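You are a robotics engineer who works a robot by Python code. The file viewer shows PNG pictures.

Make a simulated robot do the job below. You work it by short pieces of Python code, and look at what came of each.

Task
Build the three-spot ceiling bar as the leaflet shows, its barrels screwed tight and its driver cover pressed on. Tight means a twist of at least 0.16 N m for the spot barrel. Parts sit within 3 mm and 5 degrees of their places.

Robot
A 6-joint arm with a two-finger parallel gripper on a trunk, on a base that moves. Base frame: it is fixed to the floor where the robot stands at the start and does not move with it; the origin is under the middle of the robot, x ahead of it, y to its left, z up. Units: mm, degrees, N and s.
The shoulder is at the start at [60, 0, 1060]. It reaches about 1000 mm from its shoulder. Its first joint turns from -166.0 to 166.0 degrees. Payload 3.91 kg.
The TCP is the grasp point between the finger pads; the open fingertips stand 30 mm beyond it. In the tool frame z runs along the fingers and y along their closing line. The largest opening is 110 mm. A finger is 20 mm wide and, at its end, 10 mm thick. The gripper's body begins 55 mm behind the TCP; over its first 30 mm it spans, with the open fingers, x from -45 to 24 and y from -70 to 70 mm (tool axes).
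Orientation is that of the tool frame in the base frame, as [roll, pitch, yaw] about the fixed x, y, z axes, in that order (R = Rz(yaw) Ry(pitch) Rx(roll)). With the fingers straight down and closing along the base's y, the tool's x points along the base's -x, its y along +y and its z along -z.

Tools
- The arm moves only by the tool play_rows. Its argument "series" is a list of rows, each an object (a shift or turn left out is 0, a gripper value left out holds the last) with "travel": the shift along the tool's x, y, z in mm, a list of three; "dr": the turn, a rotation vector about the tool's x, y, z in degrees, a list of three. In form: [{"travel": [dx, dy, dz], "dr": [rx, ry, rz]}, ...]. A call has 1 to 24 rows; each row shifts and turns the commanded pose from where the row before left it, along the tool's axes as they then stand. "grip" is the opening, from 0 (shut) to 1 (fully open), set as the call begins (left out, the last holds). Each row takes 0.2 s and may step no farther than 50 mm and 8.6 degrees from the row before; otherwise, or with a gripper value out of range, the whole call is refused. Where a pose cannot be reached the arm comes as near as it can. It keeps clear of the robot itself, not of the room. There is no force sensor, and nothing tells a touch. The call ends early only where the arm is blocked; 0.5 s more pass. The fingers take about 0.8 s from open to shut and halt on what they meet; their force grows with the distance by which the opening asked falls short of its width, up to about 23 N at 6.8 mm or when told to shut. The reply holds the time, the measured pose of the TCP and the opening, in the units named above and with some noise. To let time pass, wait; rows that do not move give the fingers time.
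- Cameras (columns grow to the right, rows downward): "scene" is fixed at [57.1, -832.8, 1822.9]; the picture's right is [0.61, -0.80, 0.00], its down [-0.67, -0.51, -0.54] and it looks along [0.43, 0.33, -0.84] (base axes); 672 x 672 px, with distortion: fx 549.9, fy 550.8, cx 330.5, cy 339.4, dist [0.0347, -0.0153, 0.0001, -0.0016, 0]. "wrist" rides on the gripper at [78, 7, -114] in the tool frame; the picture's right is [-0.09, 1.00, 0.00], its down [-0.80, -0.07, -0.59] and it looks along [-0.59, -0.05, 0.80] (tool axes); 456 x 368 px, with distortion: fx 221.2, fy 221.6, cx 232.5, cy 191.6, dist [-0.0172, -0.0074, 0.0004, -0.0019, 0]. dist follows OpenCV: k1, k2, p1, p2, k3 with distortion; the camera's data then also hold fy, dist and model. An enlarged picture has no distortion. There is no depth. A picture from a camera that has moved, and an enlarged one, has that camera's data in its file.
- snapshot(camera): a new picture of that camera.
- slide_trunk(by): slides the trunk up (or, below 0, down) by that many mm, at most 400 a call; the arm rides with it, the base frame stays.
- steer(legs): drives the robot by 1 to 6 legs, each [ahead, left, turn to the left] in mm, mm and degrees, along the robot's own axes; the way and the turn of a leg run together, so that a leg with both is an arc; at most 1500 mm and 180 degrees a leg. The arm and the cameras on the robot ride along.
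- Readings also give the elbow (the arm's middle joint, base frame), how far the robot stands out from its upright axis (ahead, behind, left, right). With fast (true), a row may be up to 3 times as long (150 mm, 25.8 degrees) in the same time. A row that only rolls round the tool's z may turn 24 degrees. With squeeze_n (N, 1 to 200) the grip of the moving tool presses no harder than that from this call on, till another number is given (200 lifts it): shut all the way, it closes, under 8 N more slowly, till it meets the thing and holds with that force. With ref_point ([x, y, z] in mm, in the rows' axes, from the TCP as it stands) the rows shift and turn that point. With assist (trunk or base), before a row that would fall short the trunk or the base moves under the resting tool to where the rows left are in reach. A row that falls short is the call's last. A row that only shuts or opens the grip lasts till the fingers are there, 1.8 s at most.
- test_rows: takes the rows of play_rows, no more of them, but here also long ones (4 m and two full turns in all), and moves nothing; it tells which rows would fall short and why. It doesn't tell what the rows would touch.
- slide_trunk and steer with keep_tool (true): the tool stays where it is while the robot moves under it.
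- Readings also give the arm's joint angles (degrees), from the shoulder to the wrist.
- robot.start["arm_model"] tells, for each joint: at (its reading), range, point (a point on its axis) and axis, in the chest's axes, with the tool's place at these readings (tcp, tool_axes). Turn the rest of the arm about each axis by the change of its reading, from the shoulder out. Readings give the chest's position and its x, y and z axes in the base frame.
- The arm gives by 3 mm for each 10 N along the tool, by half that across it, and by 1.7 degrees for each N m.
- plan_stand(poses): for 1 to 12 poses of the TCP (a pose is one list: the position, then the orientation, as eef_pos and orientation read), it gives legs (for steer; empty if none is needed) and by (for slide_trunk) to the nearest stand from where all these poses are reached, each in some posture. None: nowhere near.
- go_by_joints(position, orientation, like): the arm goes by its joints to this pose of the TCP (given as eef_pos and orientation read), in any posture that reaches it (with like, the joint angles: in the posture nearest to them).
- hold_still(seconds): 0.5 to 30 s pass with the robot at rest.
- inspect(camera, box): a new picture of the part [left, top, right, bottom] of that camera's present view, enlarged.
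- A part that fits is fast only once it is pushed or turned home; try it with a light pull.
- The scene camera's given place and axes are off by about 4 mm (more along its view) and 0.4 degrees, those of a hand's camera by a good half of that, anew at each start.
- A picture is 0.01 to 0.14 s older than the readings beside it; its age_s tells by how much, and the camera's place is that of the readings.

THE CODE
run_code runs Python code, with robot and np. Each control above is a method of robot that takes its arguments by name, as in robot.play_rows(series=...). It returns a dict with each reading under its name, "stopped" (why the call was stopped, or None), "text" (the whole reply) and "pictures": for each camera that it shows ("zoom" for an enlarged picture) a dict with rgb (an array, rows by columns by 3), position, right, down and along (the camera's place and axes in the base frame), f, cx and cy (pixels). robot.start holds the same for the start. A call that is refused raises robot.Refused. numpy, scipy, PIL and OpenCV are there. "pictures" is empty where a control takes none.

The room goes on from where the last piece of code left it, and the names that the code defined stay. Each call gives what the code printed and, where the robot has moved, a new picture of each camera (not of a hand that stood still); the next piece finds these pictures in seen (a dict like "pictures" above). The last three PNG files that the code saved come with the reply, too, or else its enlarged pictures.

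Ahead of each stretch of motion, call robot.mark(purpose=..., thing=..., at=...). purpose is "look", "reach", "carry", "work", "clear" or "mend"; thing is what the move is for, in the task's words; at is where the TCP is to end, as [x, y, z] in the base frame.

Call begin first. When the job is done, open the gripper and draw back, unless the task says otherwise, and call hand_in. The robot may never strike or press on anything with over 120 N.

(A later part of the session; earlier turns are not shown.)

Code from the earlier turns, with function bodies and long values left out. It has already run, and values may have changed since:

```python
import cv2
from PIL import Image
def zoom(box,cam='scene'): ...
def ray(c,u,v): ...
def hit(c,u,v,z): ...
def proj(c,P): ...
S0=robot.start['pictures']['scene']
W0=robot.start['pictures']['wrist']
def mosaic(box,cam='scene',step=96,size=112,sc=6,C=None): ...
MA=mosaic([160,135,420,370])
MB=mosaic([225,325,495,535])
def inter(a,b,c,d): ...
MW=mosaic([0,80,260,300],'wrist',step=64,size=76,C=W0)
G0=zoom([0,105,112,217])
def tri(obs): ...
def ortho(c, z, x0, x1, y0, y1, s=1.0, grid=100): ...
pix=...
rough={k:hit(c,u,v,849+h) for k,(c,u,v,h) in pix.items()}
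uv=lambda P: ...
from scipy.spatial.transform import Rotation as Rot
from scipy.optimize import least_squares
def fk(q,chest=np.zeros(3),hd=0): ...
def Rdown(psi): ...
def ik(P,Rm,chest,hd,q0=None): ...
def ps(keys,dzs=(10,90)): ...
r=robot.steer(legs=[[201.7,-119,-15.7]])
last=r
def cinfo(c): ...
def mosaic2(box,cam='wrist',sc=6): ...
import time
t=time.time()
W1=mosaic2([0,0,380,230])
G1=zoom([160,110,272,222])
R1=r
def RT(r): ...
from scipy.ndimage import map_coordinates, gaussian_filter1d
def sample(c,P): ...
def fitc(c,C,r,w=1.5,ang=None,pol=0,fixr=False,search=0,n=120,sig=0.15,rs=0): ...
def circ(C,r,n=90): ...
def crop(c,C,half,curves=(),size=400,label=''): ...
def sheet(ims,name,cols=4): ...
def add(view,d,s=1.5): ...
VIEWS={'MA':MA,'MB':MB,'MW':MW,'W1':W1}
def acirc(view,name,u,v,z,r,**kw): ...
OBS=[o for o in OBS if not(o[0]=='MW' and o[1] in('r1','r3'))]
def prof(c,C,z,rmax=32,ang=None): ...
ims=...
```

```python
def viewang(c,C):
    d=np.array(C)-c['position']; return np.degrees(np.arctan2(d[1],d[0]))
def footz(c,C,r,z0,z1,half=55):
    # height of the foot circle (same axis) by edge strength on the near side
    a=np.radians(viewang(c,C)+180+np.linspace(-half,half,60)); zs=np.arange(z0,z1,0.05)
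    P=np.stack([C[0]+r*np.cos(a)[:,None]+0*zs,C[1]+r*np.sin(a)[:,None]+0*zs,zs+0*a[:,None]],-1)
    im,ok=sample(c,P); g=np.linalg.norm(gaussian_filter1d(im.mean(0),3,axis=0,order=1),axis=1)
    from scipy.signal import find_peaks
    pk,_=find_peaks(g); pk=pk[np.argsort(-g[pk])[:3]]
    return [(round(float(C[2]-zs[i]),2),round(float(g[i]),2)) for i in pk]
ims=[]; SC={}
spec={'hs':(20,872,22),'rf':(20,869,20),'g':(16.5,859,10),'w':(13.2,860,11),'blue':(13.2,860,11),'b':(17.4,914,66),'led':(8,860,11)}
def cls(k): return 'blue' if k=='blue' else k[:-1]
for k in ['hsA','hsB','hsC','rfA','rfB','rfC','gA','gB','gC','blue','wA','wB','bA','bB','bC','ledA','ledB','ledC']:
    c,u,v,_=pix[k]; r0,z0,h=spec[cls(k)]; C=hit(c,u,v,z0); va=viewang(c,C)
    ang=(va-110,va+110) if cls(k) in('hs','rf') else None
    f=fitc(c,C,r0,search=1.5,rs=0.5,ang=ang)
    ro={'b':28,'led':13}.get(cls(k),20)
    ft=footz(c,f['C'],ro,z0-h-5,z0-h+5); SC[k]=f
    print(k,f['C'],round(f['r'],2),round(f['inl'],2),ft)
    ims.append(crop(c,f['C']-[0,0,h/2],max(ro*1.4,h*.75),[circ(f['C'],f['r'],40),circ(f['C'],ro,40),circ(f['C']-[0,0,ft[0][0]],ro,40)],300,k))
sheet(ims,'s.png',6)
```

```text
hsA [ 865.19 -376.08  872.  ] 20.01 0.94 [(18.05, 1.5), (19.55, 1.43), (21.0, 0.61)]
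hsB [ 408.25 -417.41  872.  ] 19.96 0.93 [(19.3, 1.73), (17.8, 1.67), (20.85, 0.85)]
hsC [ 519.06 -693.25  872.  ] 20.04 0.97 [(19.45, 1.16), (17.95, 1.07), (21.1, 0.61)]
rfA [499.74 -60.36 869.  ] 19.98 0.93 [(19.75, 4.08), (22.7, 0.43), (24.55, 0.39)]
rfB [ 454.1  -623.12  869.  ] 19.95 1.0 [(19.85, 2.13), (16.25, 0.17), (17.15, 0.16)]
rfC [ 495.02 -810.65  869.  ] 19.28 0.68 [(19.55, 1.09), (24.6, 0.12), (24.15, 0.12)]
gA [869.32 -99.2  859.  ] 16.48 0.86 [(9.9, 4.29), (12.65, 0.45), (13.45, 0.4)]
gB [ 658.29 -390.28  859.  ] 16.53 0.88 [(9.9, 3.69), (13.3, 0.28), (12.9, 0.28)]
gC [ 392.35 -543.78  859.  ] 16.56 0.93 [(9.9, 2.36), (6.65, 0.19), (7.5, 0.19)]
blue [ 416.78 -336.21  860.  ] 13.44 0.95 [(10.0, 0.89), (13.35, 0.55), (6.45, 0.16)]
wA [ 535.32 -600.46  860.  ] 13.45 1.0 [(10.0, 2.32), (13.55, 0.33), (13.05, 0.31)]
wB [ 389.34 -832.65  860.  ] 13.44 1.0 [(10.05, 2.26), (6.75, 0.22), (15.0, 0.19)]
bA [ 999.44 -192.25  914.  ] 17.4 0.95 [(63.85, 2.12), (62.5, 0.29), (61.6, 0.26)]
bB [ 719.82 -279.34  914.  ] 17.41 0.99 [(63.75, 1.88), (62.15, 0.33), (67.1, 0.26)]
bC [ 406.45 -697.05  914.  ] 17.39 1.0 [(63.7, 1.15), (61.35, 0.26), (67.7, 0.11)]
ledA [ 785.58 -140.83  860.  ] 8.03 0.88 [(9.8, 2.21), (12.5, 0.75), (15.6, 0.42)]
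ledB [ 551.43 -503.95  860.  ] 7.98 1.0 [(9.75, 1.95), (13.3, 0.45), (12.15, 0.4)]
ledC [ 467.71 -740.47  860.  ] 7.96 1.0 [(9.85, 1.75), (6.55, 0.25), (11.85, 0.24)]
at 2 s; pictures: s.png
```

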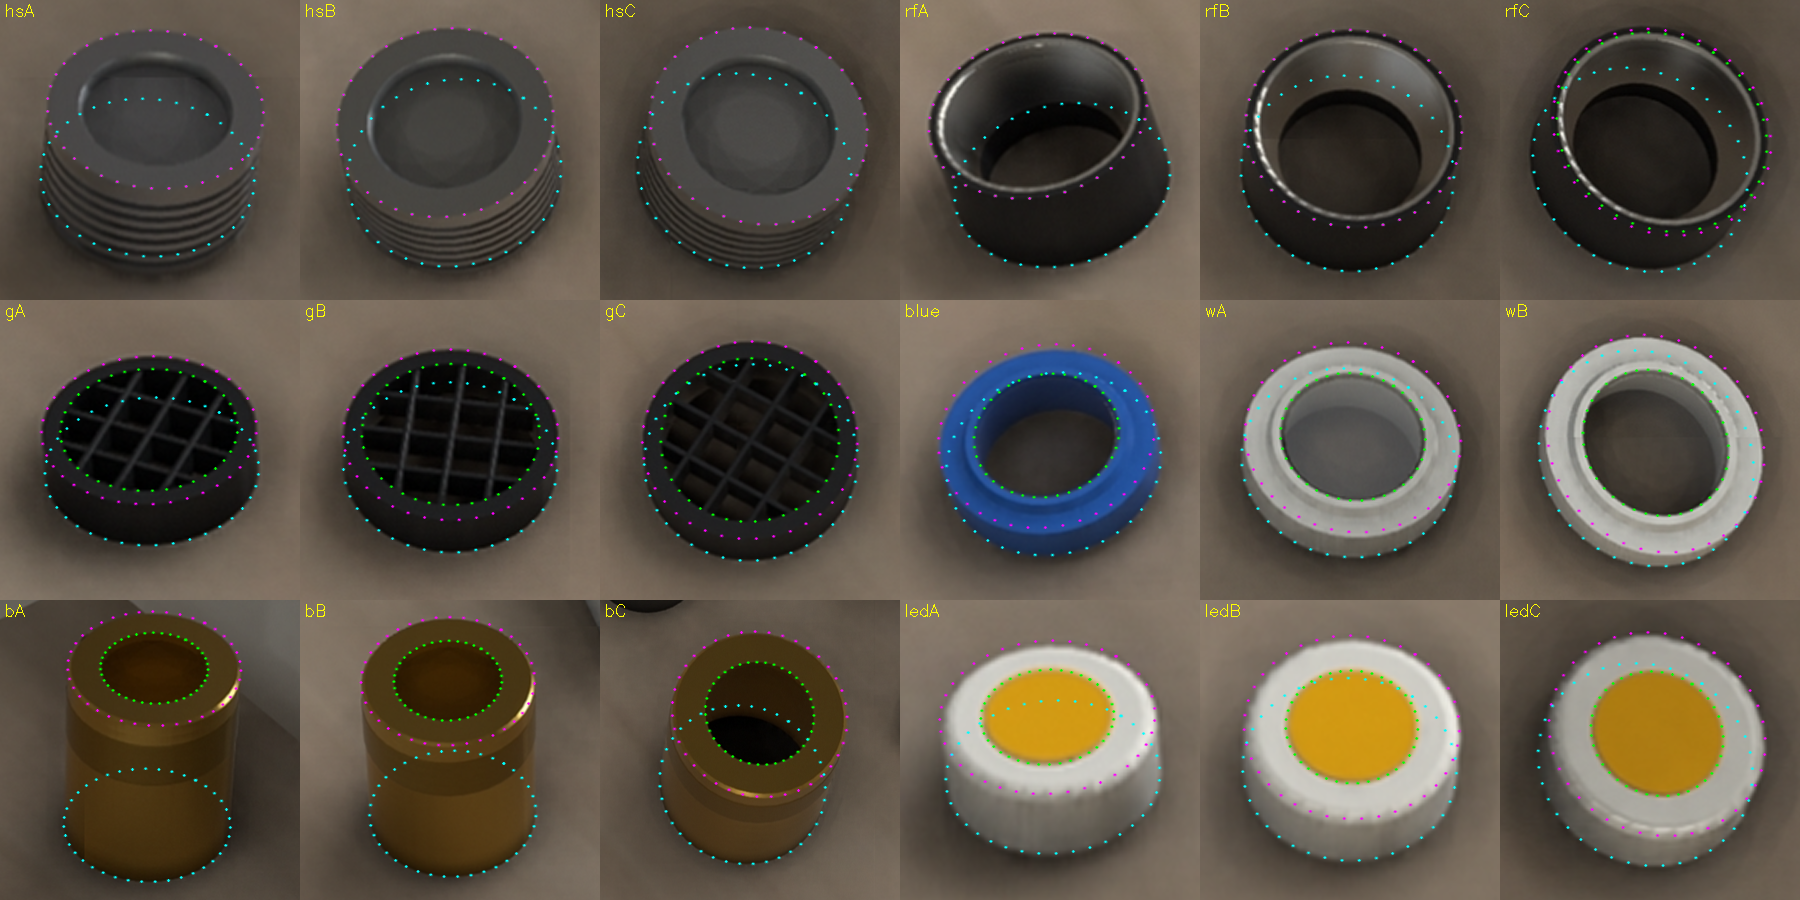

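```python
f=fitc(MB,hit(MB,1452,775,869),20,search=1.5,rs=0,ang=(viewang(MB,rough['rfC'])-100,viewang(MB,rough['rfC'])+100),fixr=True,pol=1); SC['rfC']=f; print(f['C'],f['inl'])
def camR(c):
    Rm=np.array([c['right'],c['down'],c['along']],float).T
    u_,_,vt=np.linalg.svd(Rm); return u_@vt
# nominal camera in tool
Rtc=np.diag([-1,1,-1.])@camR(W0); ptc=np.array([78,6.7,-114.2])
def toolpose(c):
    c=c.get('nom',c); Rt=camR(c)@Rtc.T; return np.array(c['position'])-Rt@ptc,Rt
OBS=[]
def normxy(c,u,v): return np.array([(u-c['cx'])/c['f'],(v-c['cy'])/c['f']])
VW={'S':cinfo(S0),'W0':cinfo(MW),'W1':cinfo(W1)}
def addp(view,c,name,u,v,s): OBS.append(dict(v=view,n=name,xy=normxy(c,u,v),s=s/c['f']))
def addc(view,name,f,s=0.5,rk=None):
    c=f['cam']; o=dict(v=view,n=name,xy=normxy(c,*f['uv']),s=s/c['f'])
    if rk: o['rk']=rk; o['ra']=f['r']/((f['C']-c['position'])@c['along'])
    OBS.append(o)
for k,f in SC.items(): addc('S',k,f,0.6)
for v_,c,n_,u_,w_ in [('W1',W1,'ledA',1783,1069),('W1',W1,'ledB',401,805),('S',MA,'burA',225,940),('W0',MW,'burA',741,358),('S',MA,'burB',1379,293)]:
    addc(v_,n_,fitc(c,hit(c,u_,w_,860),8,search=1,rs=.3))
for v_,c,n_,u_,w_ in [('S',MA,'r1',399,600),('S',MA,'r2',526,761),('S',MA,'r3',661,936),('W1',W1,'r1',1873,532),('W1',W1,'r2',1480,547),('W1',W1,'r3',1095,560)]:
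    addc(v_,n_,fitc(c,hit(c,u_,w_,864),23,search=1.5,rs=.6))
addc('W1','bB',fitc(W1,hit(W1,1322,1129,914),17.4,search=1.5,rs=.5))
def test(c,u,v,z,r,**kw):
    f=fitc(c,hit(c,u,v,z),r,**kw); print(f['C'],f['r'],f['inl']); ims.append(crop(c,f['C'],26,[circ(f['C'],f['r'],40)],300)); return f
ims=[]
addc('W1','wA',test(W1,103,863,860,13.5,search=2,rs=.4))
addc('W0','gB',test(MW,342,860,859,16.5,search=2,rs=.4))
addc('W1','gA',test(W1,1940,1213,859,16.5,search=2,rs=.4,ang=(-220,20)),1.0)
addc('W0','r1',test(MW,1066,759,864,22.8,search=2,rs=.3,pol=-1),1.0)
va=viewang(MW,rough['rfA']); addc('W0','rfA',test(MW,1061,445,869,20,search=2,rs=.3,pol=1,ang=(va-110,va+110)),1.0)
va=viewang(W1,rough['hsB']); addc('W1','hsB',test(W1,158,80,872,20,search=2,rs=.3,pol=1,ang=(va-10,va+110)),3.0)
for n_,a_,b_,c_ in [('br1',(800,1029),(306,665),(885,654)),('br2',(698,1084),(285,556),(843,481)),('br3',(830,1255),None,(503,494)),('br4',(931,1198),(26,619),(570,665))]:
    addp('S',MA,n_,*a_,2); addp('W1',W1,n_,*c_,2.5)
    if b_: addp('W0',MW,n_,*b_,2)
sheet(ims,'s.png',6)
FOBS=[('W1',W1,(1,-1),(935,920)),('W1',W1,(-1,-1),(980,1056)),('W1',W1,(1,1),(1896,845)),('W1',W1,(-1,1),(1874,990)),
      ('W0',G0,(1,1),(271,432)),('W0',G0,(-1,1),(320,402)),('W1',G1,(1,1),(335,399)),('W1',G1,(-1,1),(382,377))]
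FO=[dict(v=v,scene=(c is not W1),sg=sg,xy=normxy(c,*p),s=2.5/c['f']) for v,c,sg,p in FOBS]
HCL={'hs':22,'rf':20,'g':10,'w':10,'blue':10,'b':64,'led':10.2,'bur':10.2}
LM={}
def BA(verbose=True,vn=(0.15,0.03)):
    names=sorted({o['n'] for o in OBS}); views=[v for v in VW if v!='S']
    vi={v:i for i,v in enumerate(views)}; ni={n:i for i,n in enumerate(names)}
    X0=[]
    for n in names:
        if n in LM: X0.append(LM[n]); continue
        o=[o for o in OBS if o['n']==n][0]; c=VW[o['v']]; d=camR(c)@np.r_[o['xy'],1]
        X0.append(c['position']+d*(850+HCL.get(cls(n),14)-c['position'][2])/d[2])
    x0=np.r_[np.zeros(12),850,57,9.7,np.zeros(6*len(views)),np.ravel(X0)]
    Rn={v:camR(VW[v]) for v in VW}; TP={v:toolpose(VW[v]) for v in views}
    def cams(x):
        out={}
        for v in VW:
            d=x[0:6] if v=='S' else x[6:12]+x[15+6*vi[v]:21+6*vi[v]]
            out[v]=(VW[v]['position']+Rn[v]@d[3:],Rn[v]@Rot.from_rotvec(np.radians(d[:3])).as_matrix())
        return out
    def res(x,det=False):
        cm=cams(x); X=x[15+6*len(views):].reshape(-1,3); r=[]
        for o in OBS:
            p,Rm=cm[o['v']]; q=Rm.T@(X[ni[o['n']]]-p); r+=list((q[:2]/q[2]-o['xy'])/o['s'])
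        for o in FO:
            p,Rt=TP[o['v']]; P=p+Rt@np.array([o['sg'][0]*x[14],o['sg'][1]*x[13],30])
            if o['scene']: p,Rm=cm['S']
            else: p,Rm=VW[o['v']]['position']+Rn[o['v']]@x[9:12],Rn[o['v']]@Rot.from_rotvec(np.radians(x[6:9])).as_matrix()
            q=Rm.T@(P-p); r+=list((q[:2]/q[2]-o['xy'])/o['s'])
        if det: return np.array(r).reshape(-1,2)
        for n in names:
            if cls(n) in HCL: r.append((X[ni[n],2]-x[12]-HCL[cls(n)])/0.25)
        for grp in (['r1','r2','r3'],['br1','br2','br3','br4']):
            zz=np.array([X[ni[n],2] for n in grp]); r+=list((zz-zz.mean())/0.05)
        r+=list((X[ni['r1']]+X[ni['r3']]-2*X[ni['r2']])/0.05)
        r+=list(x[0:3]/0.4)+list(x[3:6]/[4,4,7])+list(x[6:9]/0.25)+list(x[9:12]/[2.2,2.2,3.5])+[(x[13]-56)/2,(x[14]-10)/0.5]
        vv=x[15:15+6*len(views)].reshape(-1,6); r+=list((vv[:,:3]/vn[1]).ravel())+list((vv[:,3:]/vn[0]).ravel())
        return np.array(r)
    s=least_squares(res,x0,loss='soft_l1',x_scale='jac')
    x=s.x; cov=np.linalg.inv(s.jac.T@s.jac); sd=np.sqrt(np.diag(cov))
    X=x[15+6*len(views):].reshape(-1,3)
    for n in names: LM[n]=X[ni[n]]
    global DS,DW,ZT; DS=x[0:6]; DW=x[6:12]; ZT=x[12]
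    if verbose:
        print('cost',s.cost,'n',len(s.fun),len(x)); print('scene',DS,sd[:6]); print('wrist',DW,sd[6:12]); print('table,fy,fx',x[12:15],sd[12:15])
        for v in views: print(v,x[15+6*vi[v]:21+6*vi[v]])
        d=res(x,True)
        for o,e in zip(OBS+FO,d):
            if np.hypot(*e)>1.5: print('res',o['v'],o.get('n',o.get('sg')),e)
        print('spacing',np.linalg.norm(LM['r1']-LM['r3'])/2)
    return x
x=BA()
for n in LM: print(n,LM[n])
```

```text
[ 495.1  -809.95  869.  ] 1.0
[ 538.21 -603.87  860.  ] 13.508935423173822 1.0
[ 663.02 -389.36  859.  ] 16.40752721502994 0.7916666666666666
[874.14 -98.75 859.  ] 16.522779413916272 0.8916666666666667
[633.44 -90.63 864.  ] 22.80306280658311 0.775
[504.54 -60.64 869.  ] 20.010876365075493 0.975
[ 410.67 -419.27  872.  ] 20.198980431414036 1.0
cost 26.16028971396202 n 166 108
scene [ 0.12  0.33  0.07 -1.48 -0.8   2.02] [0.09 0.13 0.08 2.5  1.83 2.18]
wrist [-0.46 -0.06  0.17 -1.97 -0.9   2.77] [0.11 0.11 0.09 0.36 0.41 1.04]
table,fy,fx [849.98  55.83   9.51] [1.17 0.41 0.2 ]
W0 [ 0.01 -0.05  0.   -0.03 -0.03 -0.05]
W1 [-0.01  0.04  0.01  0.03  0.01  0.05]
res W0 r1 [ 1.43 -0.67]
res W0 br2 [-4.2   3.49]
res W0 br4 [ 0.18 -1.62]
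spacing 100.04136511287959
bA [1008.01 -194.8   913.98]
bB [ 726.83 -281.31  913.87]
bC [ 411.33 -698.18  913.98]
blue [ 423.16 -337.86  859.98]
br1 [ 570.59 -347.31  861.44]
br2 [ 530.06 -332.78  861.43]
br3 [ 502.17 -415.97  861.44]
br4 [ 542.46 -429.74  861.44]
burA [ 474.74 -153.43  860.37]
burB [1018.79 -297.57  860.18]
gA [ 876.74 -102.56  859.98]
gB [ 664.71 -392.48  859.54]
gC [ 397.63 -545.38  859.98]
hsA [ 872.71 -378.6   871.98]
hsB [ 414.25 -418.95  872.05]
hsC [ 524.36 -694.87  871.98]
ledA [ 793.03 -143.94  860.33]
ledB [ 557.44 -505.7   860.07]
ledC [ 472.7  -741.96  860.18]
r1 [634.07 -92.34 866.35]
r2 [ 601.88 -187.06  866.35]
r3 [ 569.68 -281.78  866.34]
rfA [506.74 -63.16 869.78]
rfB [ 459.09 -624.75  869.98]
rfC [ 499.51 -811.55  869.98]
wA [ 540.2  -602.62  861.4 ]
wB [ 393.95 -833.82  859.98]
at 2 s; pictures: s.png
```

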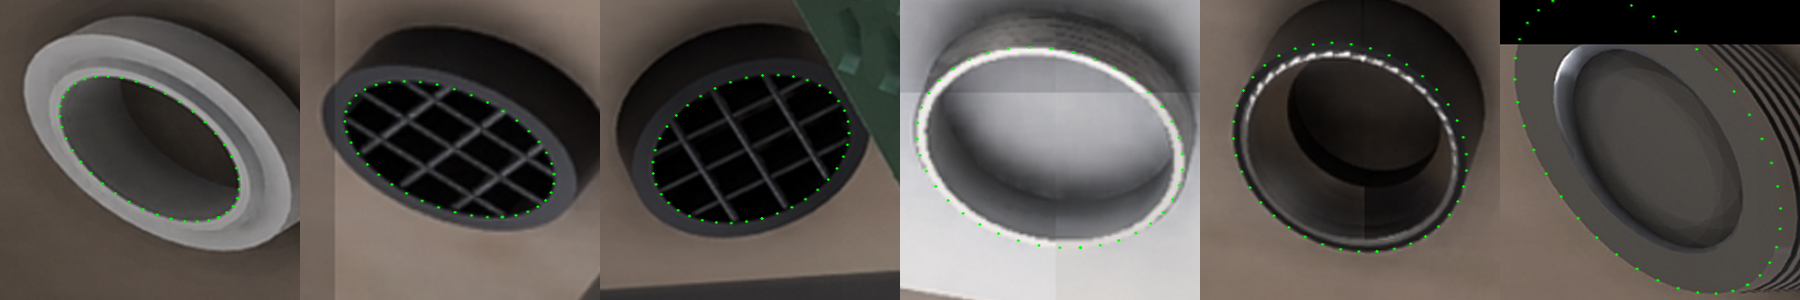

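```python
def corr(c):
    """camera dict with the calibrated mount"""
    n=c.get('nom',cinfo(c)); scene=abs(n['position'][2]-1822.9)<1
    d=DS if scene else DW; Rn=camR(n); Rm=Rn@Rot.from_rotvec(np.radians(d[:3])).as_matrix()
    o=dict(c); o.update(nom=n,position=n['position']+Rn@d[3:],right=Rm[:,0],down=Rm[:,1],along=Rm[:,2]); return o
LOG=[]
def snap(cam='wrist'): return robot.snapshot(camera=cam)['pictures'][cam]
def cur(): return toolpose(snap())
def psi_of(Rm): return np.degrees(np.arctan2(-Rm[1,0],-Rm[0,0]))
def tilt_of(Rm): return np.degrees(Rm[:2,2])
def rows_from(p,Rm,poses):
    rows=[]
    for q,Rq in poses:
        rows.append({'travel':[float(v) for v in Rm.T@(q-p)],'dr':[float(v) for v in np.degrees(Rot.from_matrix(Rm.T@Rq).as_rotvec())]})
        p,Rm=q,Rq
    return rows
def plan(p,Rm,wps,Rend,vmax=46,acc=16,blend=45,vend=6,turn=(0.1,0.85)):
    pts=[np.array(p,float)]+[np.array(w,float) for w in wps]; dense=[pts[0]]
    for i in range(1,len(pts)-1):
        a,b,c=pts[i-1:i+2]; la,lc=np.linalg.norm(a-b),np.linalg.norm(c-b)
        da=min(blend,la*(0.7 if i==1 else .5)); dc=min(blend,lc*(0.7 if i==len(pts)-2 else .5))
        A=b+(a-b)/max(la,1e-9)*da; C=b+(c-b)/max(lc,1e-9)*dc
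        for t in np.linspace(0,1,15): dense.append((1-t)**2*A+2*t*(1-t)*b+t*t*C)
    dense.append(pts[-1]); dense=np.array(dense)
    s=np.r_[0,np.cumsum(np.linalg.norm(np.diff(dense,axis=0),axis=1))]; L=s[-1]
    rv=Rot.from_matrix(Rm.T@Rend).as_rotvec()
    for n in range(1,60):
        k=np.arange(n); v=np.minimum(vmax,np.minimum(acc*(k+1),vend+acc*(n-1-k)))
        if v.sum()<L: continue
        ss=np.cumsum(v)/v.sum()
        w=np.clip((ss-turn[0])/(turn[1]-turn[0]),0,1); w=0.5*w+0.5*(w*w*(3-2*w))
        if np.diff(np.r_[0,w]).max()*np.degrees(np.linalg.norm(rv))<=8.4: break
    return [(np.array([np.interp(a*L,s,dense[:,j]) for j in range(3)]),Rm@Rot.from_rotvec(rv*b).as_matrix()) for a,b in zip(ss,w)]
def play(rows,**kw):
    global last
    for i in range(0,len(rows),24):
        last=robot.play_rows(series=rows[i:i+24],**kw)
        if last['stopped']: print('STOPPED',last['stopped'],last['text']); break
    c=snap(); LOG.append((RT(last),cinfo(c),last['joint angles'],last['chest position']))
    return toolpose(c)
def go(wps,psi=None,open_mm=None,squeeze=None,quiet=False,**kw):
    p,Rm=cur(); Rend=Rdown(psi_of(Rm) if psi is None else psi)
    rows=rows_from(p,Rm,plan(p,Rm,wps,Rend,**kw)); k={}
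    if open_mm is not None: k['grip']=open_mm/110
    if squeeze is not None: k['squeeze_n']=squeeze
    p,Rm=play(rows,**k)
    if not quiet: print('rows',len(rows),'at',p,'err',p-wps[-1],'psi %.2f'%psi_of(Rm),'tilt',tilt_of(Rm),'w',last['gripper_width'],'q',last['joint angles'],'t',last['clock'])
    return p,Rm
p,Rm=cur(); print(p,psi_of(Rm),tilt_of(Rm))
T=LM['hsB']; hov=np.r_[T[:2],872+30+22]
pl=plan(p,Rm,[hov+[0,0,50],hov],Rdown(-45))
print(robot.test_rows(series=rows_from(p,Rm,pl))['text'])
robot.mark(purpose='reach',thing='heat sink',at=[float(T[0]),float(T[1]),891])
go([hov+[0,0,50],hov],psi=-45,open_mm=62)
```

```text
[ 590.93 -204.28 1120.96] -15.614120840026212 [-0.2  -0.01]
every row is in reach
rows 11 at [ 416.33 -419.35  923.51] err [ 2.08 -0.4  -0.49] psi -44.85 tilt [ 0.18 -0.05] w 62.2 q [28.7, 28.0, 0.0, 120.6, 0.1, 31.1, 0.3] t 5.0
at 5 s; pictures: scene, wrist
```

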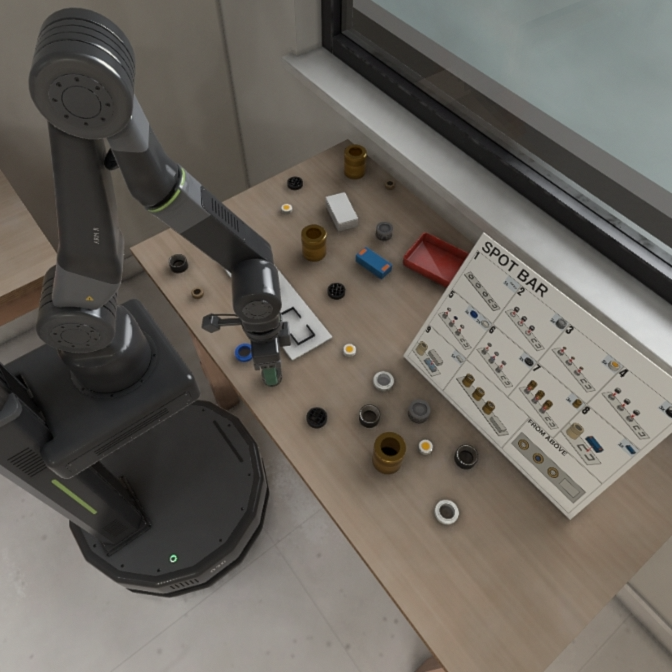

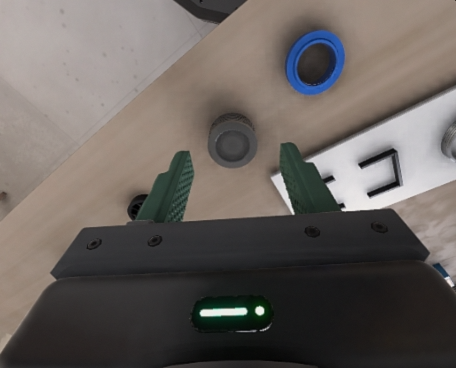

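```python
print(last['text'])
for i in range(3):
    p,Rm=cur(); print(p,psi_of(Rm),tilt_of(Rm))
p,Rm=toolpose(seen['wrist']); print('seen',p,psi_of(Rm),tilt_of(Rm))
r=robot.test_rows(series=[{'travel':[0,0,0]}]); print(r.keys(), r['text'])
W2=mosaic2([150,20,420,225]); Image.fromarray(W2['rgb']).save('W2.png')
p,Rm=toolpose(W2); print('W2',p,psi_of(Rm),tilt_of(Rm))
for rr in (robot.start,R1,last):
    p,Rm,_=fk(rr['joint angles'],np.array(rr['chest position']),np.degrees(np.arctan2(rr['chest axes'][1][0],rr['chest axes'][0][0])))
    print('fk',p,psi_of(Rm),tilt_of(Rm),'eef',RT(rr)[0],psi_of(RT(rr)[1]),tilt_of(RT(rr)[1]))
```

```text
clock: 5.0
eef_pos: [417.2, -419.6, 924.8]
orientation: [179.9, 0.2, 135.2]
gripper_width: 62.2
joint angles: [28.7, 28.0, 0.0, 120.6, 0.1, 31.1, 0.3]
elbow: [355.8, -267.0, 1460.7]
joints allow a turn about the tool's z of: [170.0, -170.0]
trunk travel left (down, up): [-475.0, 65.0]
robot x, y, heading: [187.5, -145.8, -15.5]
stands out: [385.0, 280.0, 280.0, 280.0]
chest position: [186.9, -144.4, 1059.5]
chest axes: [[0.9636, -0.2675, -0.0004], [0.2675, 0.9636, 0.0006], [0.0003, -0.0007, 1.0]]
[ 416.33 -419.35  923.51] -44.850774318503 [ 0.18 -0.05]
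[ 416.33 -419.35  923.51] -44.850774318503 [ 0.18 -0.05]
[ 416.33 -419.35  923.51] -44.850774318503 [ 0.18 -0.05]
seen [ 416.33 -419.35  923.51] -44.850774318503 [ 0.18 -0.05]
dict_keys(['stopped', 'text', 'every row is in reach', 'pictures']) every row is in reach
W2 [ 416.33 -419.35  923.51] -44.850774318503 [ 0.18 -0.05]
fk [ 405.72   51.91 1121.19] -0.004271341971905699 [0.02 0.01] eef [ 406.7   50.2 1120. ] -7.016709298534876e-15 [-0.1 -0. ]
fk [ 564.3    13.48 1121.29] 15.510590361173753 [0.1  0.07] eef [ 591.7 -203.3 1121.1] -15.600000000000003 [0. 0.]
fk [ 525.24 -261.12  924.45] -13.571437774295157 [ 0.32 -0.01] eef [ 417.2 -419.6  924.8] -44.80000000000002 [ 0.21 -0.07]
at 5 s; pictures: scene, wrist, W2.png
```

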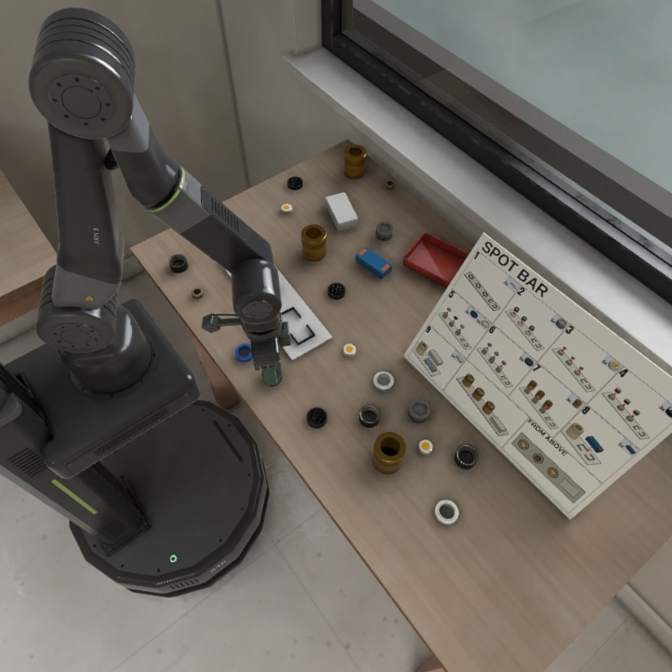

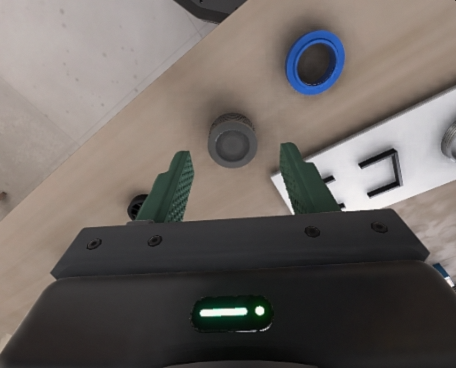

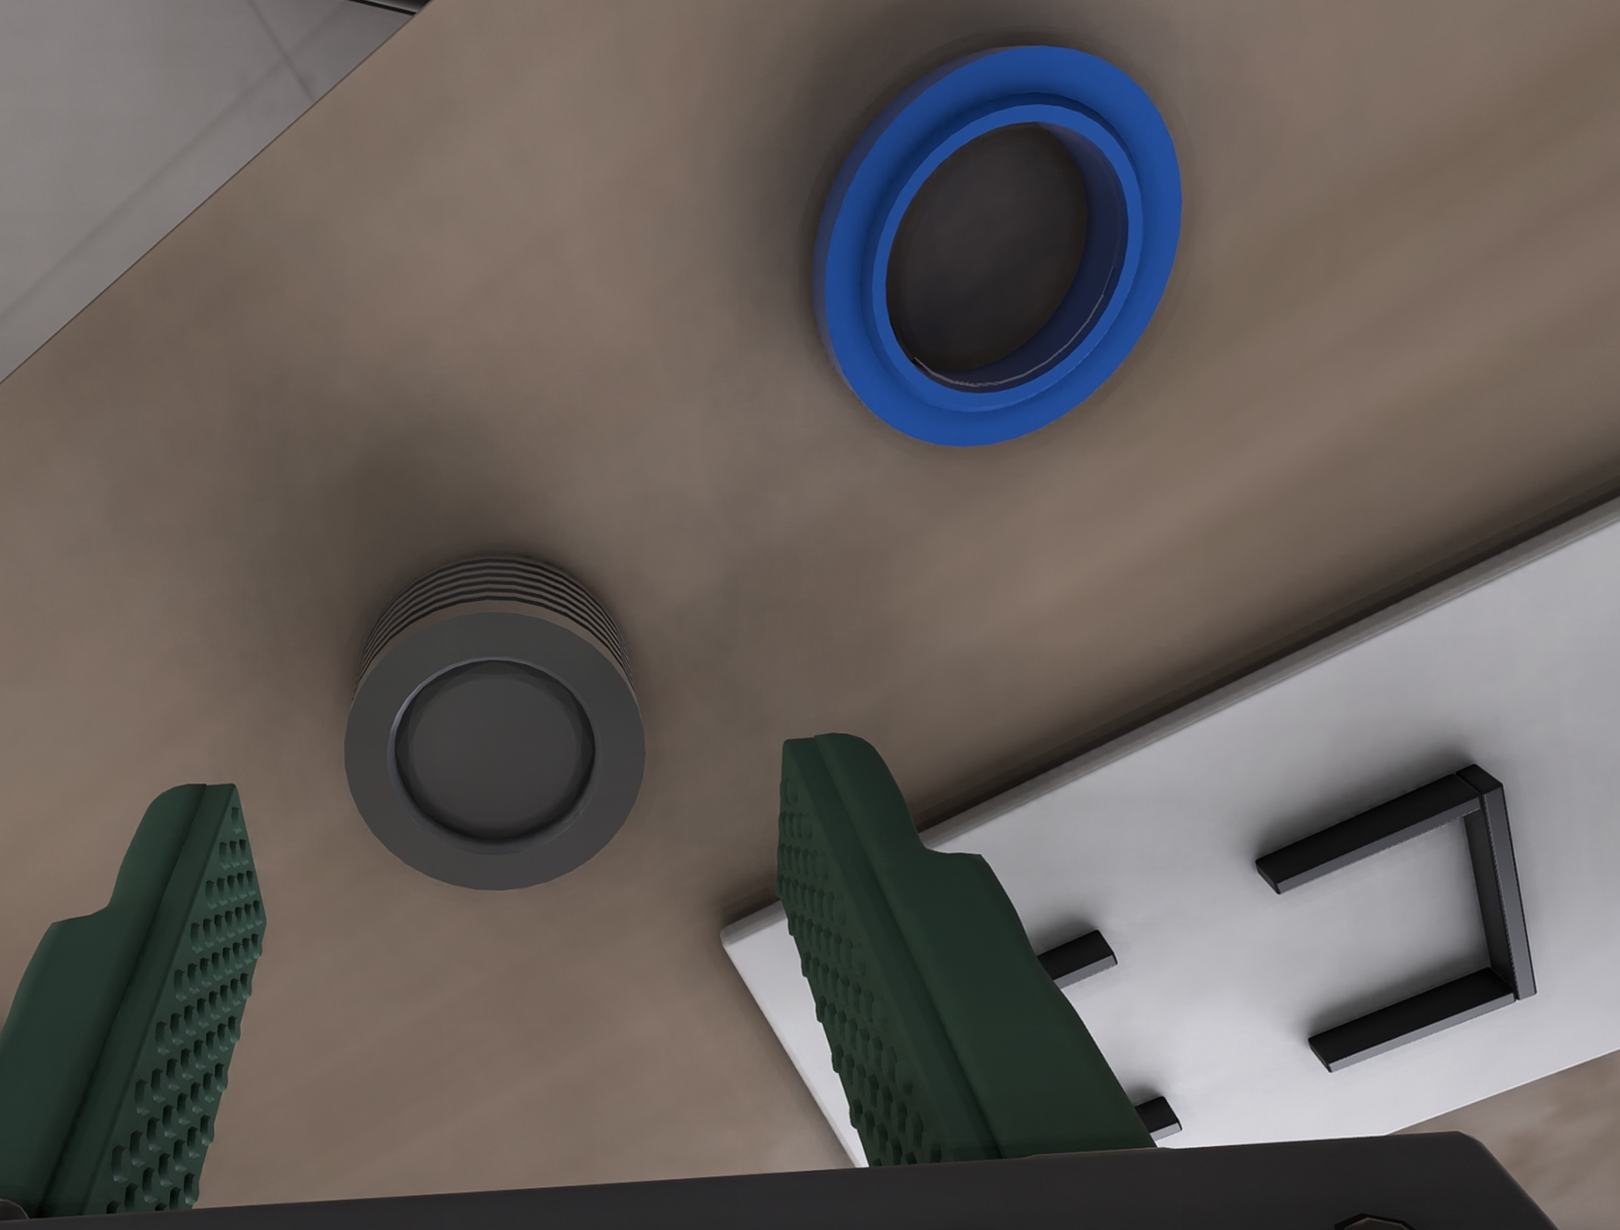

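```python
def H(p,Rm):
    T=np.eye(4); T[:3,:3]=Rm; T[:3,3]=p; return T
rel=np.linalg.inv(H(*toolpose(W1)))@H(hov,Rdown(-45))
meas=[(np.eye(4),H(*RT(R1))),(np.eye(4),H(*toolpose(W1))),(rel,H(*RT(last))),(rel,H(*toolpose(W2)))]
def fa(x):
    A=H(x[:3],Rdown(x[3])); r=[]
    for d,m in meas:
        e=A@d; r+=list((e[:3,3]-m[:3,3])/.6)+list(np.degrees(Rot.from_matrix(e[:3,:3]@m[:3,:3].T).as_rotvec())/.08)
    return r
s=least_squares(fa,[591,-204,1121,-15.6]); print(s.x, np.array(s.fun).reshape(-1,6))
ANCH=H(s.x[:3],Rdown(s.x[3])); CMD=ANCH@rel
print(CMD[:3,3],psi_of(CMD[:3,:3]),tilt_of(CMD[:3,:3]))
def withpose(c,T):
    o={k:v for k,v in c.items() if k!='nom'}; Rm=T[:3,:3]@Rtc
    o.update(position=T[:3,3]+T[:3,:3]@ptc,right=Rm[:,0],down=Rm[:,1],along=Rm[:,2]); return o
W1=withpose(W1,ANCH); VW['W1']=cinfo(W1); W2=withpose(W2,CMD); VW['W2']=cinfo(W2)
c=corr(W2); ims=[]
def fl(c,name,r,view=None,s=0.6,C=None,half=None,**kw):
    kw.setdefault('search',1.5); kw.setdefault('rs',0.4)
    C=LM[name] if C is None else C
    f=fitc(c,C,r,**kw)
    if f is None: print(name,'no fit'); return None
    print(name,f['C'],'d',f['C']-C,'r %.2f inl %.2f'%(f['r'],f['inl']))
    ims.append(crop(c,f['C'],half or max(r*1.35,16),[circ(f['C'],f['r'],40)],400,name))
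    if view: addc(view,name,f,s)
    return f
f1=fl(c,'hsB',20,'W2',1.0,search=2.5); f2=fl(c,'blue',13.45,'W2',1.0,search=3.5)
fl(c,'hsB',14.5,C=f1['C'],search=.3,rs=.6)
addp('W2',W2,'br1',1536,992,3); addp('W2',W2,'br2',1502,786,3)
print(proj(c,LM['br1']),proj(c,LM['br2']))
OBS=[o for o in OBS if not(o['v']=='W0' and o['n']=='br2')]
sheet(ims,'s.png',3)
x=BA(vn=(0.3,0.05))
```

```text
[ 591.82 -204.14 1121.4   -15.5 ] [[ 0.2  -1.4   0.5   0.   -0.    1.29]
 [ 1.49  0.23  0.74  0.18 -2.46  1.47]
 [-1.57  0.79 -1.7   1.06  0.2  -1.03]
 [-0.11  0.38  0.46  0.77 -0.24 -0.4 ]]
[ 416.26 -419.13  923.78] -44.882941108273364 [0.2  0.01]
hsB [ 415.03 -420.86  872.05] d [ 0.78 -1.91  0.  ] r 20.06 inl 0.98
blue [ 424.02 -339.86  859.98] d [ 0.86 -2.    0.  ] r 13.61 inl 1.00
hsB [ 415.08 -420.88  872.05] d [ 0.05 -0.02  0.  ] r 13.89 inl 0.51
[1534.3   980.16] [1505.53  767.35]
cost 19.125369582943087 n 178 114
scene [ 0.11  0.29 -0.09  1.58 -1.36 -1.58] [0.08 0.11 0.06 2.2  1.59 1.77]
wrist [-0.4  -0.14  0.02 -1.67 -0.64  2.45] [0.11 0.08 0.07 0.28 0.39 0.99]
table,fy,fx [849.85  55.95   9.55] [1.12 0.39 0.17]
W0 [-0.02 -0.01 -0.01 -0.    0.01 -0.06]
W1 [ 0.01  0.01  0.03 -0.16 -0.06  0.04]
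W2 [ 0.    0.   -0.    0.19 -0.02  0.04]
res W0 r1 [ 1.84 -0.28]
spacing 100.31627495537062
at 5 s; pictures: s.png
```

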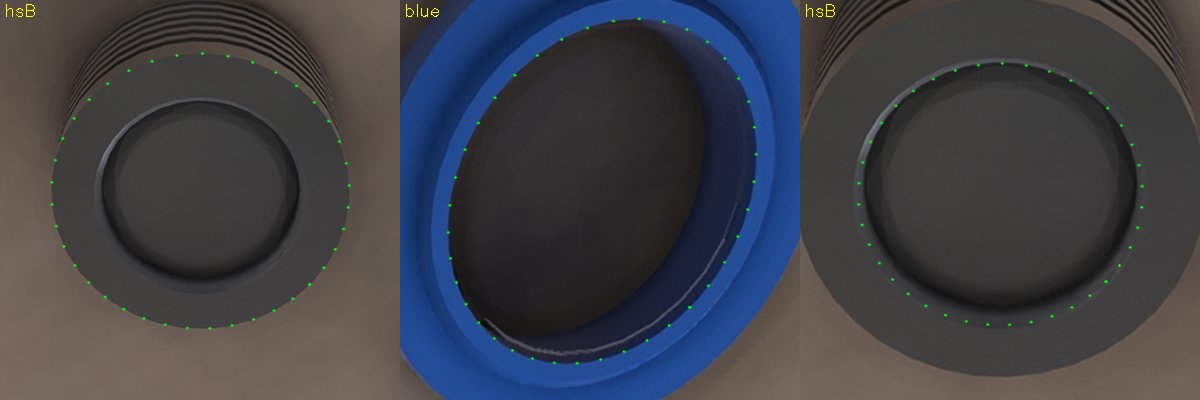

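```python
def cls(k):
    if k=='blue': return 'w'
    if k[:2]=='br': return 'br'
    if k in('r1','r2','r3'): return 'ring'
    if k[:3]=='bur': return 'led'
    if k[-1] in 'ABC': return k[:-1]
    return k
def addc(view,name,f,s=0.5,rad=True):
    c=f['cam']; o=dict(v=view,n=name,xy=normxy(c,*f['uv']),s=s/c['f'])
    if rad: o['ra']=f['r']/((f['C']-c['position'])@c['along'])
    OBS.append(o)
for o in OBS:
    if o['v']=='S' and o['n'] in SC and o['n']!='rfC':
        f=SC[o['n']]; o['ra']=f['r']/((f['C']-f['cam']['position'])@f['cam']['along'])
    if o['v']=='W2' and o['n'] in('hsB','blue'):
        f=f1 if o['n']=='hsB' else f2; o['ra']=f['r']/((f['C']-f['cam']['position'])@f['cam']['along'])
for o in FO: o['w']=110.3
for sg,p in [((1,-1),(234,785)),((-1,-1),(266,922)),((1,1),(784,741)),((-1,1),(778,890))]:
    FO.append(dict(v='W2',scene=False,sg=sg,xy=normxy(W2,*p),s=2.5/W2['f'],w=62.2))
PRI={'hs':(22,.5),'rf':(19.9,.2),'g':(9.9,.2),'w':(11.5,1.5),'b':(63.8,.3),'led':(10.2,.4),'ring':(16,2),'br':(11.5,2)}
RAD={'hs':20,'rf':20,'g':16.5,'w':13.5,'b':17.4,'led':8,'ring':22.8}
from scipy.sparse import lil_matrix
def BA(verbose=True,vn=(0.25,0.04)):
    global DS,DW,ZT,HC,RC,VD
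    names=sorted({o['n'] for o in OBS}); views=[v for v in VW if v!='S']; cl=list(PRI); rl=list(RAD)
    vi={v:i for i,v in enumerate(views)}; ni={n:i for i,n in enumerate(names)}
    n0=15; n1=n0+len(cl); n2=n1+len(rl); n3=n2+6*len(views)
    x0=np.r_[DS,DW,850,0.9,9.6,[PRI[k][0] for k in cl],[RAD[k] for k in rl],np.zeros(6*len(views)),np.ravel([LM[n] for n in names])]
    allv=['S']+views; Rn=np.array([camR(VW[v]) for v in allv]); Pn=np.array([VW[v]['position'] for v in allv]); TP={v:toolpose(VW[v]) for v in views}
    ov=np.array([allv.index(o['v']) for o in OBS]); on=np.array([ni[o['n']] for o in OBS]); oxy=np.array([o['xy'] for o in OBS]); os_=np.array([o['s'] for o in OBS])
    ri=np.array([i for i,o in enumerate(OBS) if 'ra' in o and cls(o['n']) in RAD]); ra=np.array([OBS[i]['ra'] for i in ri]); rk=np.array([rl.index(cls(OBS[i]['n'])) for i in ri])
    zi=np.array([ni[n] for n in names if cls(n) in PRI]); zk=np.array([cl.index(cls(n)) for n in names if cls(n) in PRI])
    vs=np.array([[.09]*3+[.6]*3 if v=='W0' else [vn[1]]*3+[vn[0]]*3 for v in views])
    def res(x,det=False):
        vv=x[n2:n3].reshape(-1,6); d=np.vstack([x[:6],x[6:12]+vv]); X=x[n3:].reshape(-1,3)
        Rc=Rn@Rot.from_rotvec(np.radians(d[:,:3])).as_matrix(); Pc=Pn+np.einsum('nij,nj->ni',Rn,d[:,3:])
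        q=np.einsum('nji,nj->ni',Rc[ov],X[on]-Pc[ov]); r=[((q[:,:2]/q[:,2:]-oxy)/os_[:,None]).ravel()]
        Rw=Rot.from_rotvec(np.radians(x[6:9])).as_matrix()
        for o in FO:
            Pt=np.array([o['sg'][0]*x[14],o['sg'][1]*(o['w']/2+x[13]),30])
            if o['scene']: p,Rt=TP[o['v']]; qq=Rc[0].T@(p+Rt@Pt-Pc[0])
            else: qq=(Rtc@Rw).T@(Pt-ptc-Rtc@x[9:12])
            r.append((qq[:2]/qq[2]-o['xy'])/o['s'])
        if det: return np.concatenate(r).reshape(-1,2)
        r.append((x[n1:n2][rk]/q[ri,2]-ra)/(os_[ri]*0.7))
        r.append((X[zi,2]-x[12]-x[n0:n1][zk])/0.08)
        r.append((X[ni['r1']]+X[ni['r3']]-2*X[ni['r2']])/0.05); r.append([(np.linalg.norm(X[ni['r1']]-X[ni['r3']])-200)/0.5])
        r+=[x[0:3]/0.4,x[3:6]/[4,4,7],x[6:9]/0.25,x[9:12]/[2.2,2.2,3.5],[(x[13]-1)/2,(x[14]-10)/0.5]]
        r.append((x[n0:n1]-[PRI[k][0] for k in cl])/[PRI[k][1] for k in cl]); r.append((x[n1:n2]-[RAD[k] for k in rl])/0.2)
        r.append((vv/vs).ravel())
        return np.concatenate(r)
    s=least_squares(res,x0,loss='soft_l1',x_scale='jac',max_nfev=60)
    x=s.x; sd=np.sqrt(np.diag(np.linalg.pinv(s.jac.T@s.jac))); X=x[n3:].reshape(-1,3)
    for n in names: LM[n]=X[ni[n]]
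    DS=x[0:6]; DW=x[6:12]; ZT=x[12]; HC=dict(zip(cl,x[n0:n1].round(2))); RC=dict(zip(rl,x[n1:n2].round(2))); VD={v:x[n2+6*vi[v]:n2+6+6*vi[v]] for v in views}
    if verbose:
        print('cost %.1f'%s.cost,'n',len(s.fun),len(x)); print('scene',DS,sd[:6]); print('wrist',DW,sd[6:12]); print('table,fy,fx',x[12:15],sd[12:15])
        print({k:float(v) for k,v in HC.items()},{k:float(v) for k,v in RC.items()})
        for v in views[-8:]: print(v,VD[v])
        for o,e in zip(OBS+FO,res(x,True)):
            if np.hypot(*e)>2: print('res',o['v'],o.get('n',o.get('sg')),e)
        print('spacing %.2f'%(np.linalg.norm(LM['r1']-LM['r3'])/2),LM['r1'],LM['r2'],LM['r3'])
    return x
x=BA(); print(LM['hsB'])
# plate top height from the scene and wrist corners
for nm,a,b in [('c1',(235,594),(2103,298)),('c2',(454,492),(2006,710)),('c3',(1032,1212),(551,758)),('c4',(793,1347),(386,366))]:
    print(nm,*tri([(corr(MA),*a),(corr(W1),*b)]))
```

```text
cost 12.5 n 221 129
scene [ 0.02  0.2  -0.06  2.52 -3.49  0.32] [0.08 0.11 0.06 2.14 1.51 1.67]
wrist [-0.25 -0.17 -0.02 -1.59 -0.23  2.3 ] [0.12 0.08 0.07 0.25 0.38 0.76]
table,fy,fx [850.37   0.93   9.59] [0.93 0.25 0.14]
{'hs': 22.76, 'rf': 19.8, 'g': 9.84, 'w': 12.44, 'b': 63.76, 'led': 10.66, 'ring': 16.53, 'br': 12.35} {'hs': 20.01, 'rf': 19.97, 'g': 16.53, 'w': 13.44, 'b': 17.43, 'led': 7.99, 'ring': 22.8}
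W0 [-0.05 -0.02 -0.01 -0.03  0.16 -0.09]
W1 [ 0.01 -0.01  0.01 -0.09 -0.1   0.  ]
W2 [-0.    0.01 -0.    0.11  0.03  0.05]
spacing 100.08 [633.88 -92.62 866.91] [ 602.   -187.49  866.9 ] [ 570.12 -282.36  866.9 ]
[ 414.77 -420.36  873.14]
c1 [604.07 -29.29 853.66] [0.27, 0.27]
c2 [698.58 -60.32 853.63] [0.16, 0.16]
c3 [ 563.13 -459.03  855.82] [0.35, 0.35]
c4 [ 469.7  -427.41  855.8 ] [0.04, 0.04]
at 5 s; pictures: none, as the robot has not moved
```

```python
LOG=[]
def play(poses,**kw):
    global last,CMD
    rows=rows_from(CMD[:3,3],CMD[:3,:3],poses)
    for i in range(0,len(rows),24):
        last=robot.play_rows(series=rows[i:i+24],**kw)
        CMD=H(*poses[min(i+23,len(rows)-1)])
        if last['stopped']: print('STOPPED',last['stopped'],last['text']); raise RuntimeError('stopped')
    return report()
def report():
    c=snap(); a=RT(last); b=toolpose(c)
    def dv(m): return np.r_[m[0]-CMD[:3,3],np.degrees(Rot.from_matrix(m[1]@CMD[:3,:3].T).as_rotvec())]
    LOG.append((CMD.copy(),dv(a),dv(b),last['joint angles'],last['chest position']))
    print('t',last['clock'],'cmd',CMD[:3,3],'psi %.1f'%psi_of(CMD[:3,:3]),'| eef',dv(a),'cam',dv(b),'w',last['gripper_width'],'chest z',last['chest position'][2])
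def gk(open_mm,squeeze):
    k={}
    if open_mm is not None: k['grip']=open_mm/110
    if squeeze is not None: k['squeeze_n']=squeeze
    return k
def go(wps,psi=None,open_mm=None,squeeze=None,Rend=None,**kw):
    p,Rm=CMD[:3,3],CMD[:3,:3]
    if Rend is None: Rend=Rdown(psi_of(Rm) if psi is None else psi)
    play(plan(p,Rm,wps,Rend,**kw),**gk(open_mm,squeeze))
def grip(open_mm,squeeze=None):
    global last
    last=robot.play_rows(series=[{'travel':[0,0,0]}],**gk(open_mm,squeeze)); report()
def wz(P,half):
    """6x wrist picture(s) round the base-frame point P, with tracked pose and calibrated mount"""
    c0=corr(withpose(dict(cinfo(W0),dist=None,fy=W0['f']),CMD)); P=np.array(P,float)
    q=proj(c0,P); h=half*c0['f']/((P-c0['position'])@c0['along'])
    box=[max(0,q[0]-h),max(0,q[1]-h),min(456,q[0]+h),min(368,q[1]+h)]
    return corr(withpose(mosaic2(box),CMD))
def wbox(box): return corr(withpose(mosaic2(box),CMD))
def sz(P,half=50):
    q=proj(corr(S0),P); x=int(np.clip(q[0]-56,0,560)); y=int(np.clip(q[1]-56,0,560))
    return corr(zoom([x,y,x+112,y+112]))
T=LM['hsB']
go([np.r_[T[:2],894.8]],psi=-45,acc=10,vend=4)
grip(0,12)
c=wz(T,36); ims=[]; f=fl(c,'hsB',20,search=1.5,ang=[(-45-60,-45+60),(135-60,135+60)]); Image.fromarray(c['rgb']).save('w.png'); sheet(ims,'s.png',1)
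```

```text
t 6.2 cmd [ 414.77 -420.36  894.8 ] psi -45.0 | eef [-0.77  0.06  1.2  -0.07 -0.21 -0.2 ] cam [ 0.27  0.04  0.37 -0.04 -0.26 -0.27] w 62.2 chest z 1059.5
t 7.8 cmd [ 414.77 -420.36  894.8 ] psi -45.0 | eef [-0.67  1.76  0.9   0.07  0.21 -0.2 ] cam [-1.64 -0.46  0.72 -0.11  0.21 -0.25] w 39.5 chest z 1059.5
hsB [ 415.76 -421.33  873.14] d [ 0.99 -0.97  0.  ] r 20.00 inl 0.97
at 8 s; pictures: scene, wrist, w.png, s.png
```

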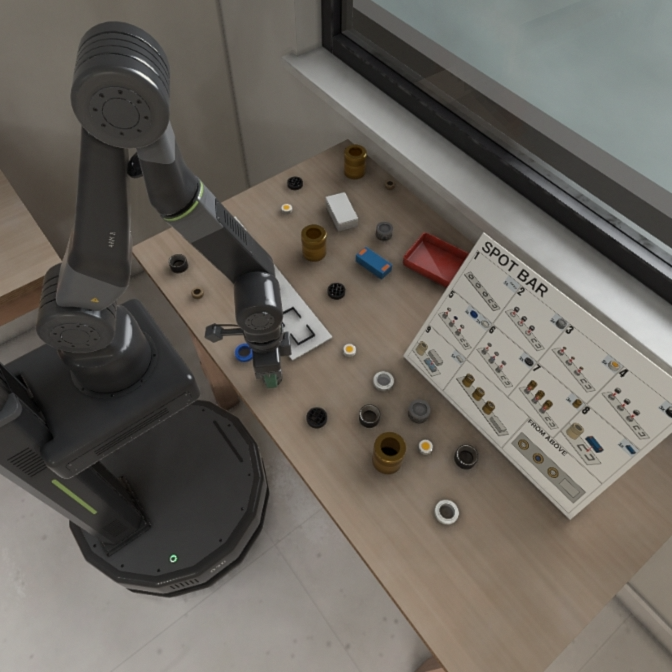

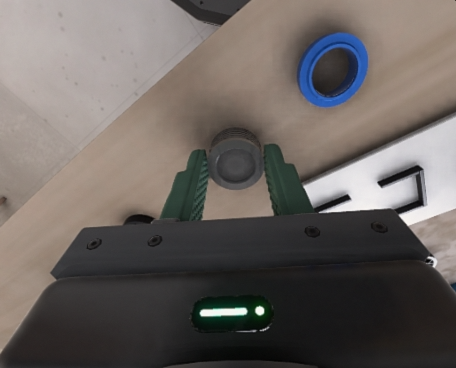

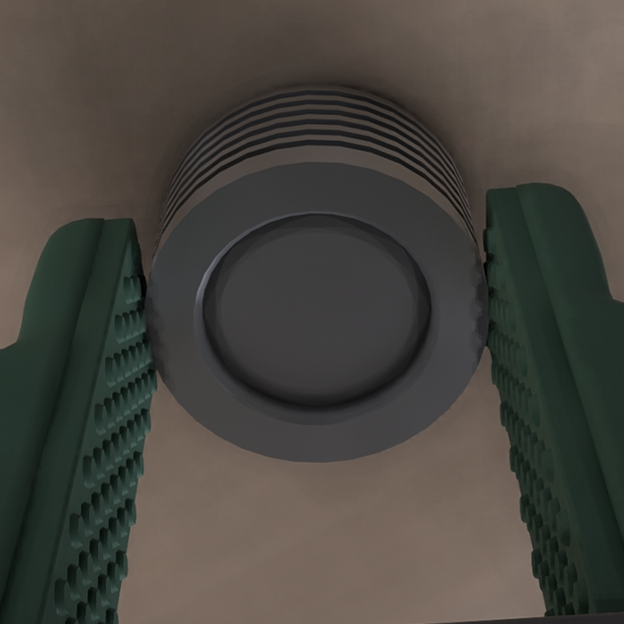

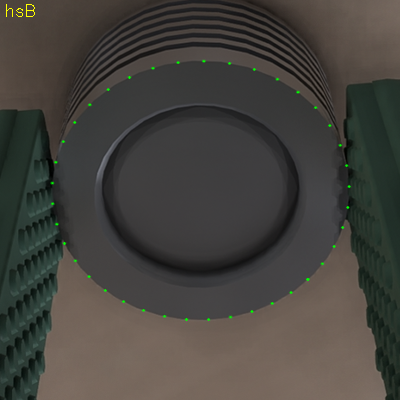

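```python
W3=wbox([280,20,440,220]); Image.fromarray(W3['rgb']).save('w.png'); ims=[]
fb=fl(W3,'blue',13.44,search=2.5)
print(proj(W3,LM['br1']),proj(W3,LM['br2']))
print(last['text'])
for l in LOG: print(l[3],l[4])
def fkr(rr):
    p,Rm,_=fk(rr['joint angles'],np.array([186.8,-144.5,1059.5]),-15.5)
    return p,psi_of(Rm),tilt_of(Rm)
for l in LOG: print(fkr({'joint angles':l[3]}))
```

```text
blue [ 423.37 -340.4   862.81] d [ 0.46 -0.51  0.  ] r 13.41 inl 1.00
[ 903.08 1111.11] [882.01 889.13]
clock: 7.8
eef_pos: [414.1, -418.6, 895.7]
orientation: [-179.9, -0.2, 134.8]
gripper_width: 39.5
joint angles: [29.0, 33.2, 0.0, 121.5, -0.3, 25.4, 0.9]
elbow: [382.5, -296.9, 1447.5]
joints allow a turn about the tool's z of: [170.0, -170.0]
trunk travel left (down, up): [-475.0, 65.0]
robot x, y, heading: [187.6, -145.8, -15.5]
stands out: [383.0, 280.0, 280.0, 280.0]
chest position: [187.0, -144.4, 1059.5]
chest axes: [[0.9636, -0.2674, -0.0005], [0.2674, 0.9636, 0.0007], [0.0003, -0.0008, 1.0]]
[29.3, 33.2, 0.0, 121.4, 0.3, 25.2, 0.1] [187.0, -144.5, 1059.5]
[29.0, 33.2, 0.0, 121.5, -0.3, 25.4, 0.9] [187.0, -144.4, 1059.5]
(array([ 413.9 , -420.24,  895.09]), np.float64(-45.17169659637404), array([ 0.25, -0.05]))
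(array([ 413.85, -419.26,  895.19]), np.float64(-45.12916935663785), array([-0.14, -0.02]))
at 8 s; pictures: w.png
```

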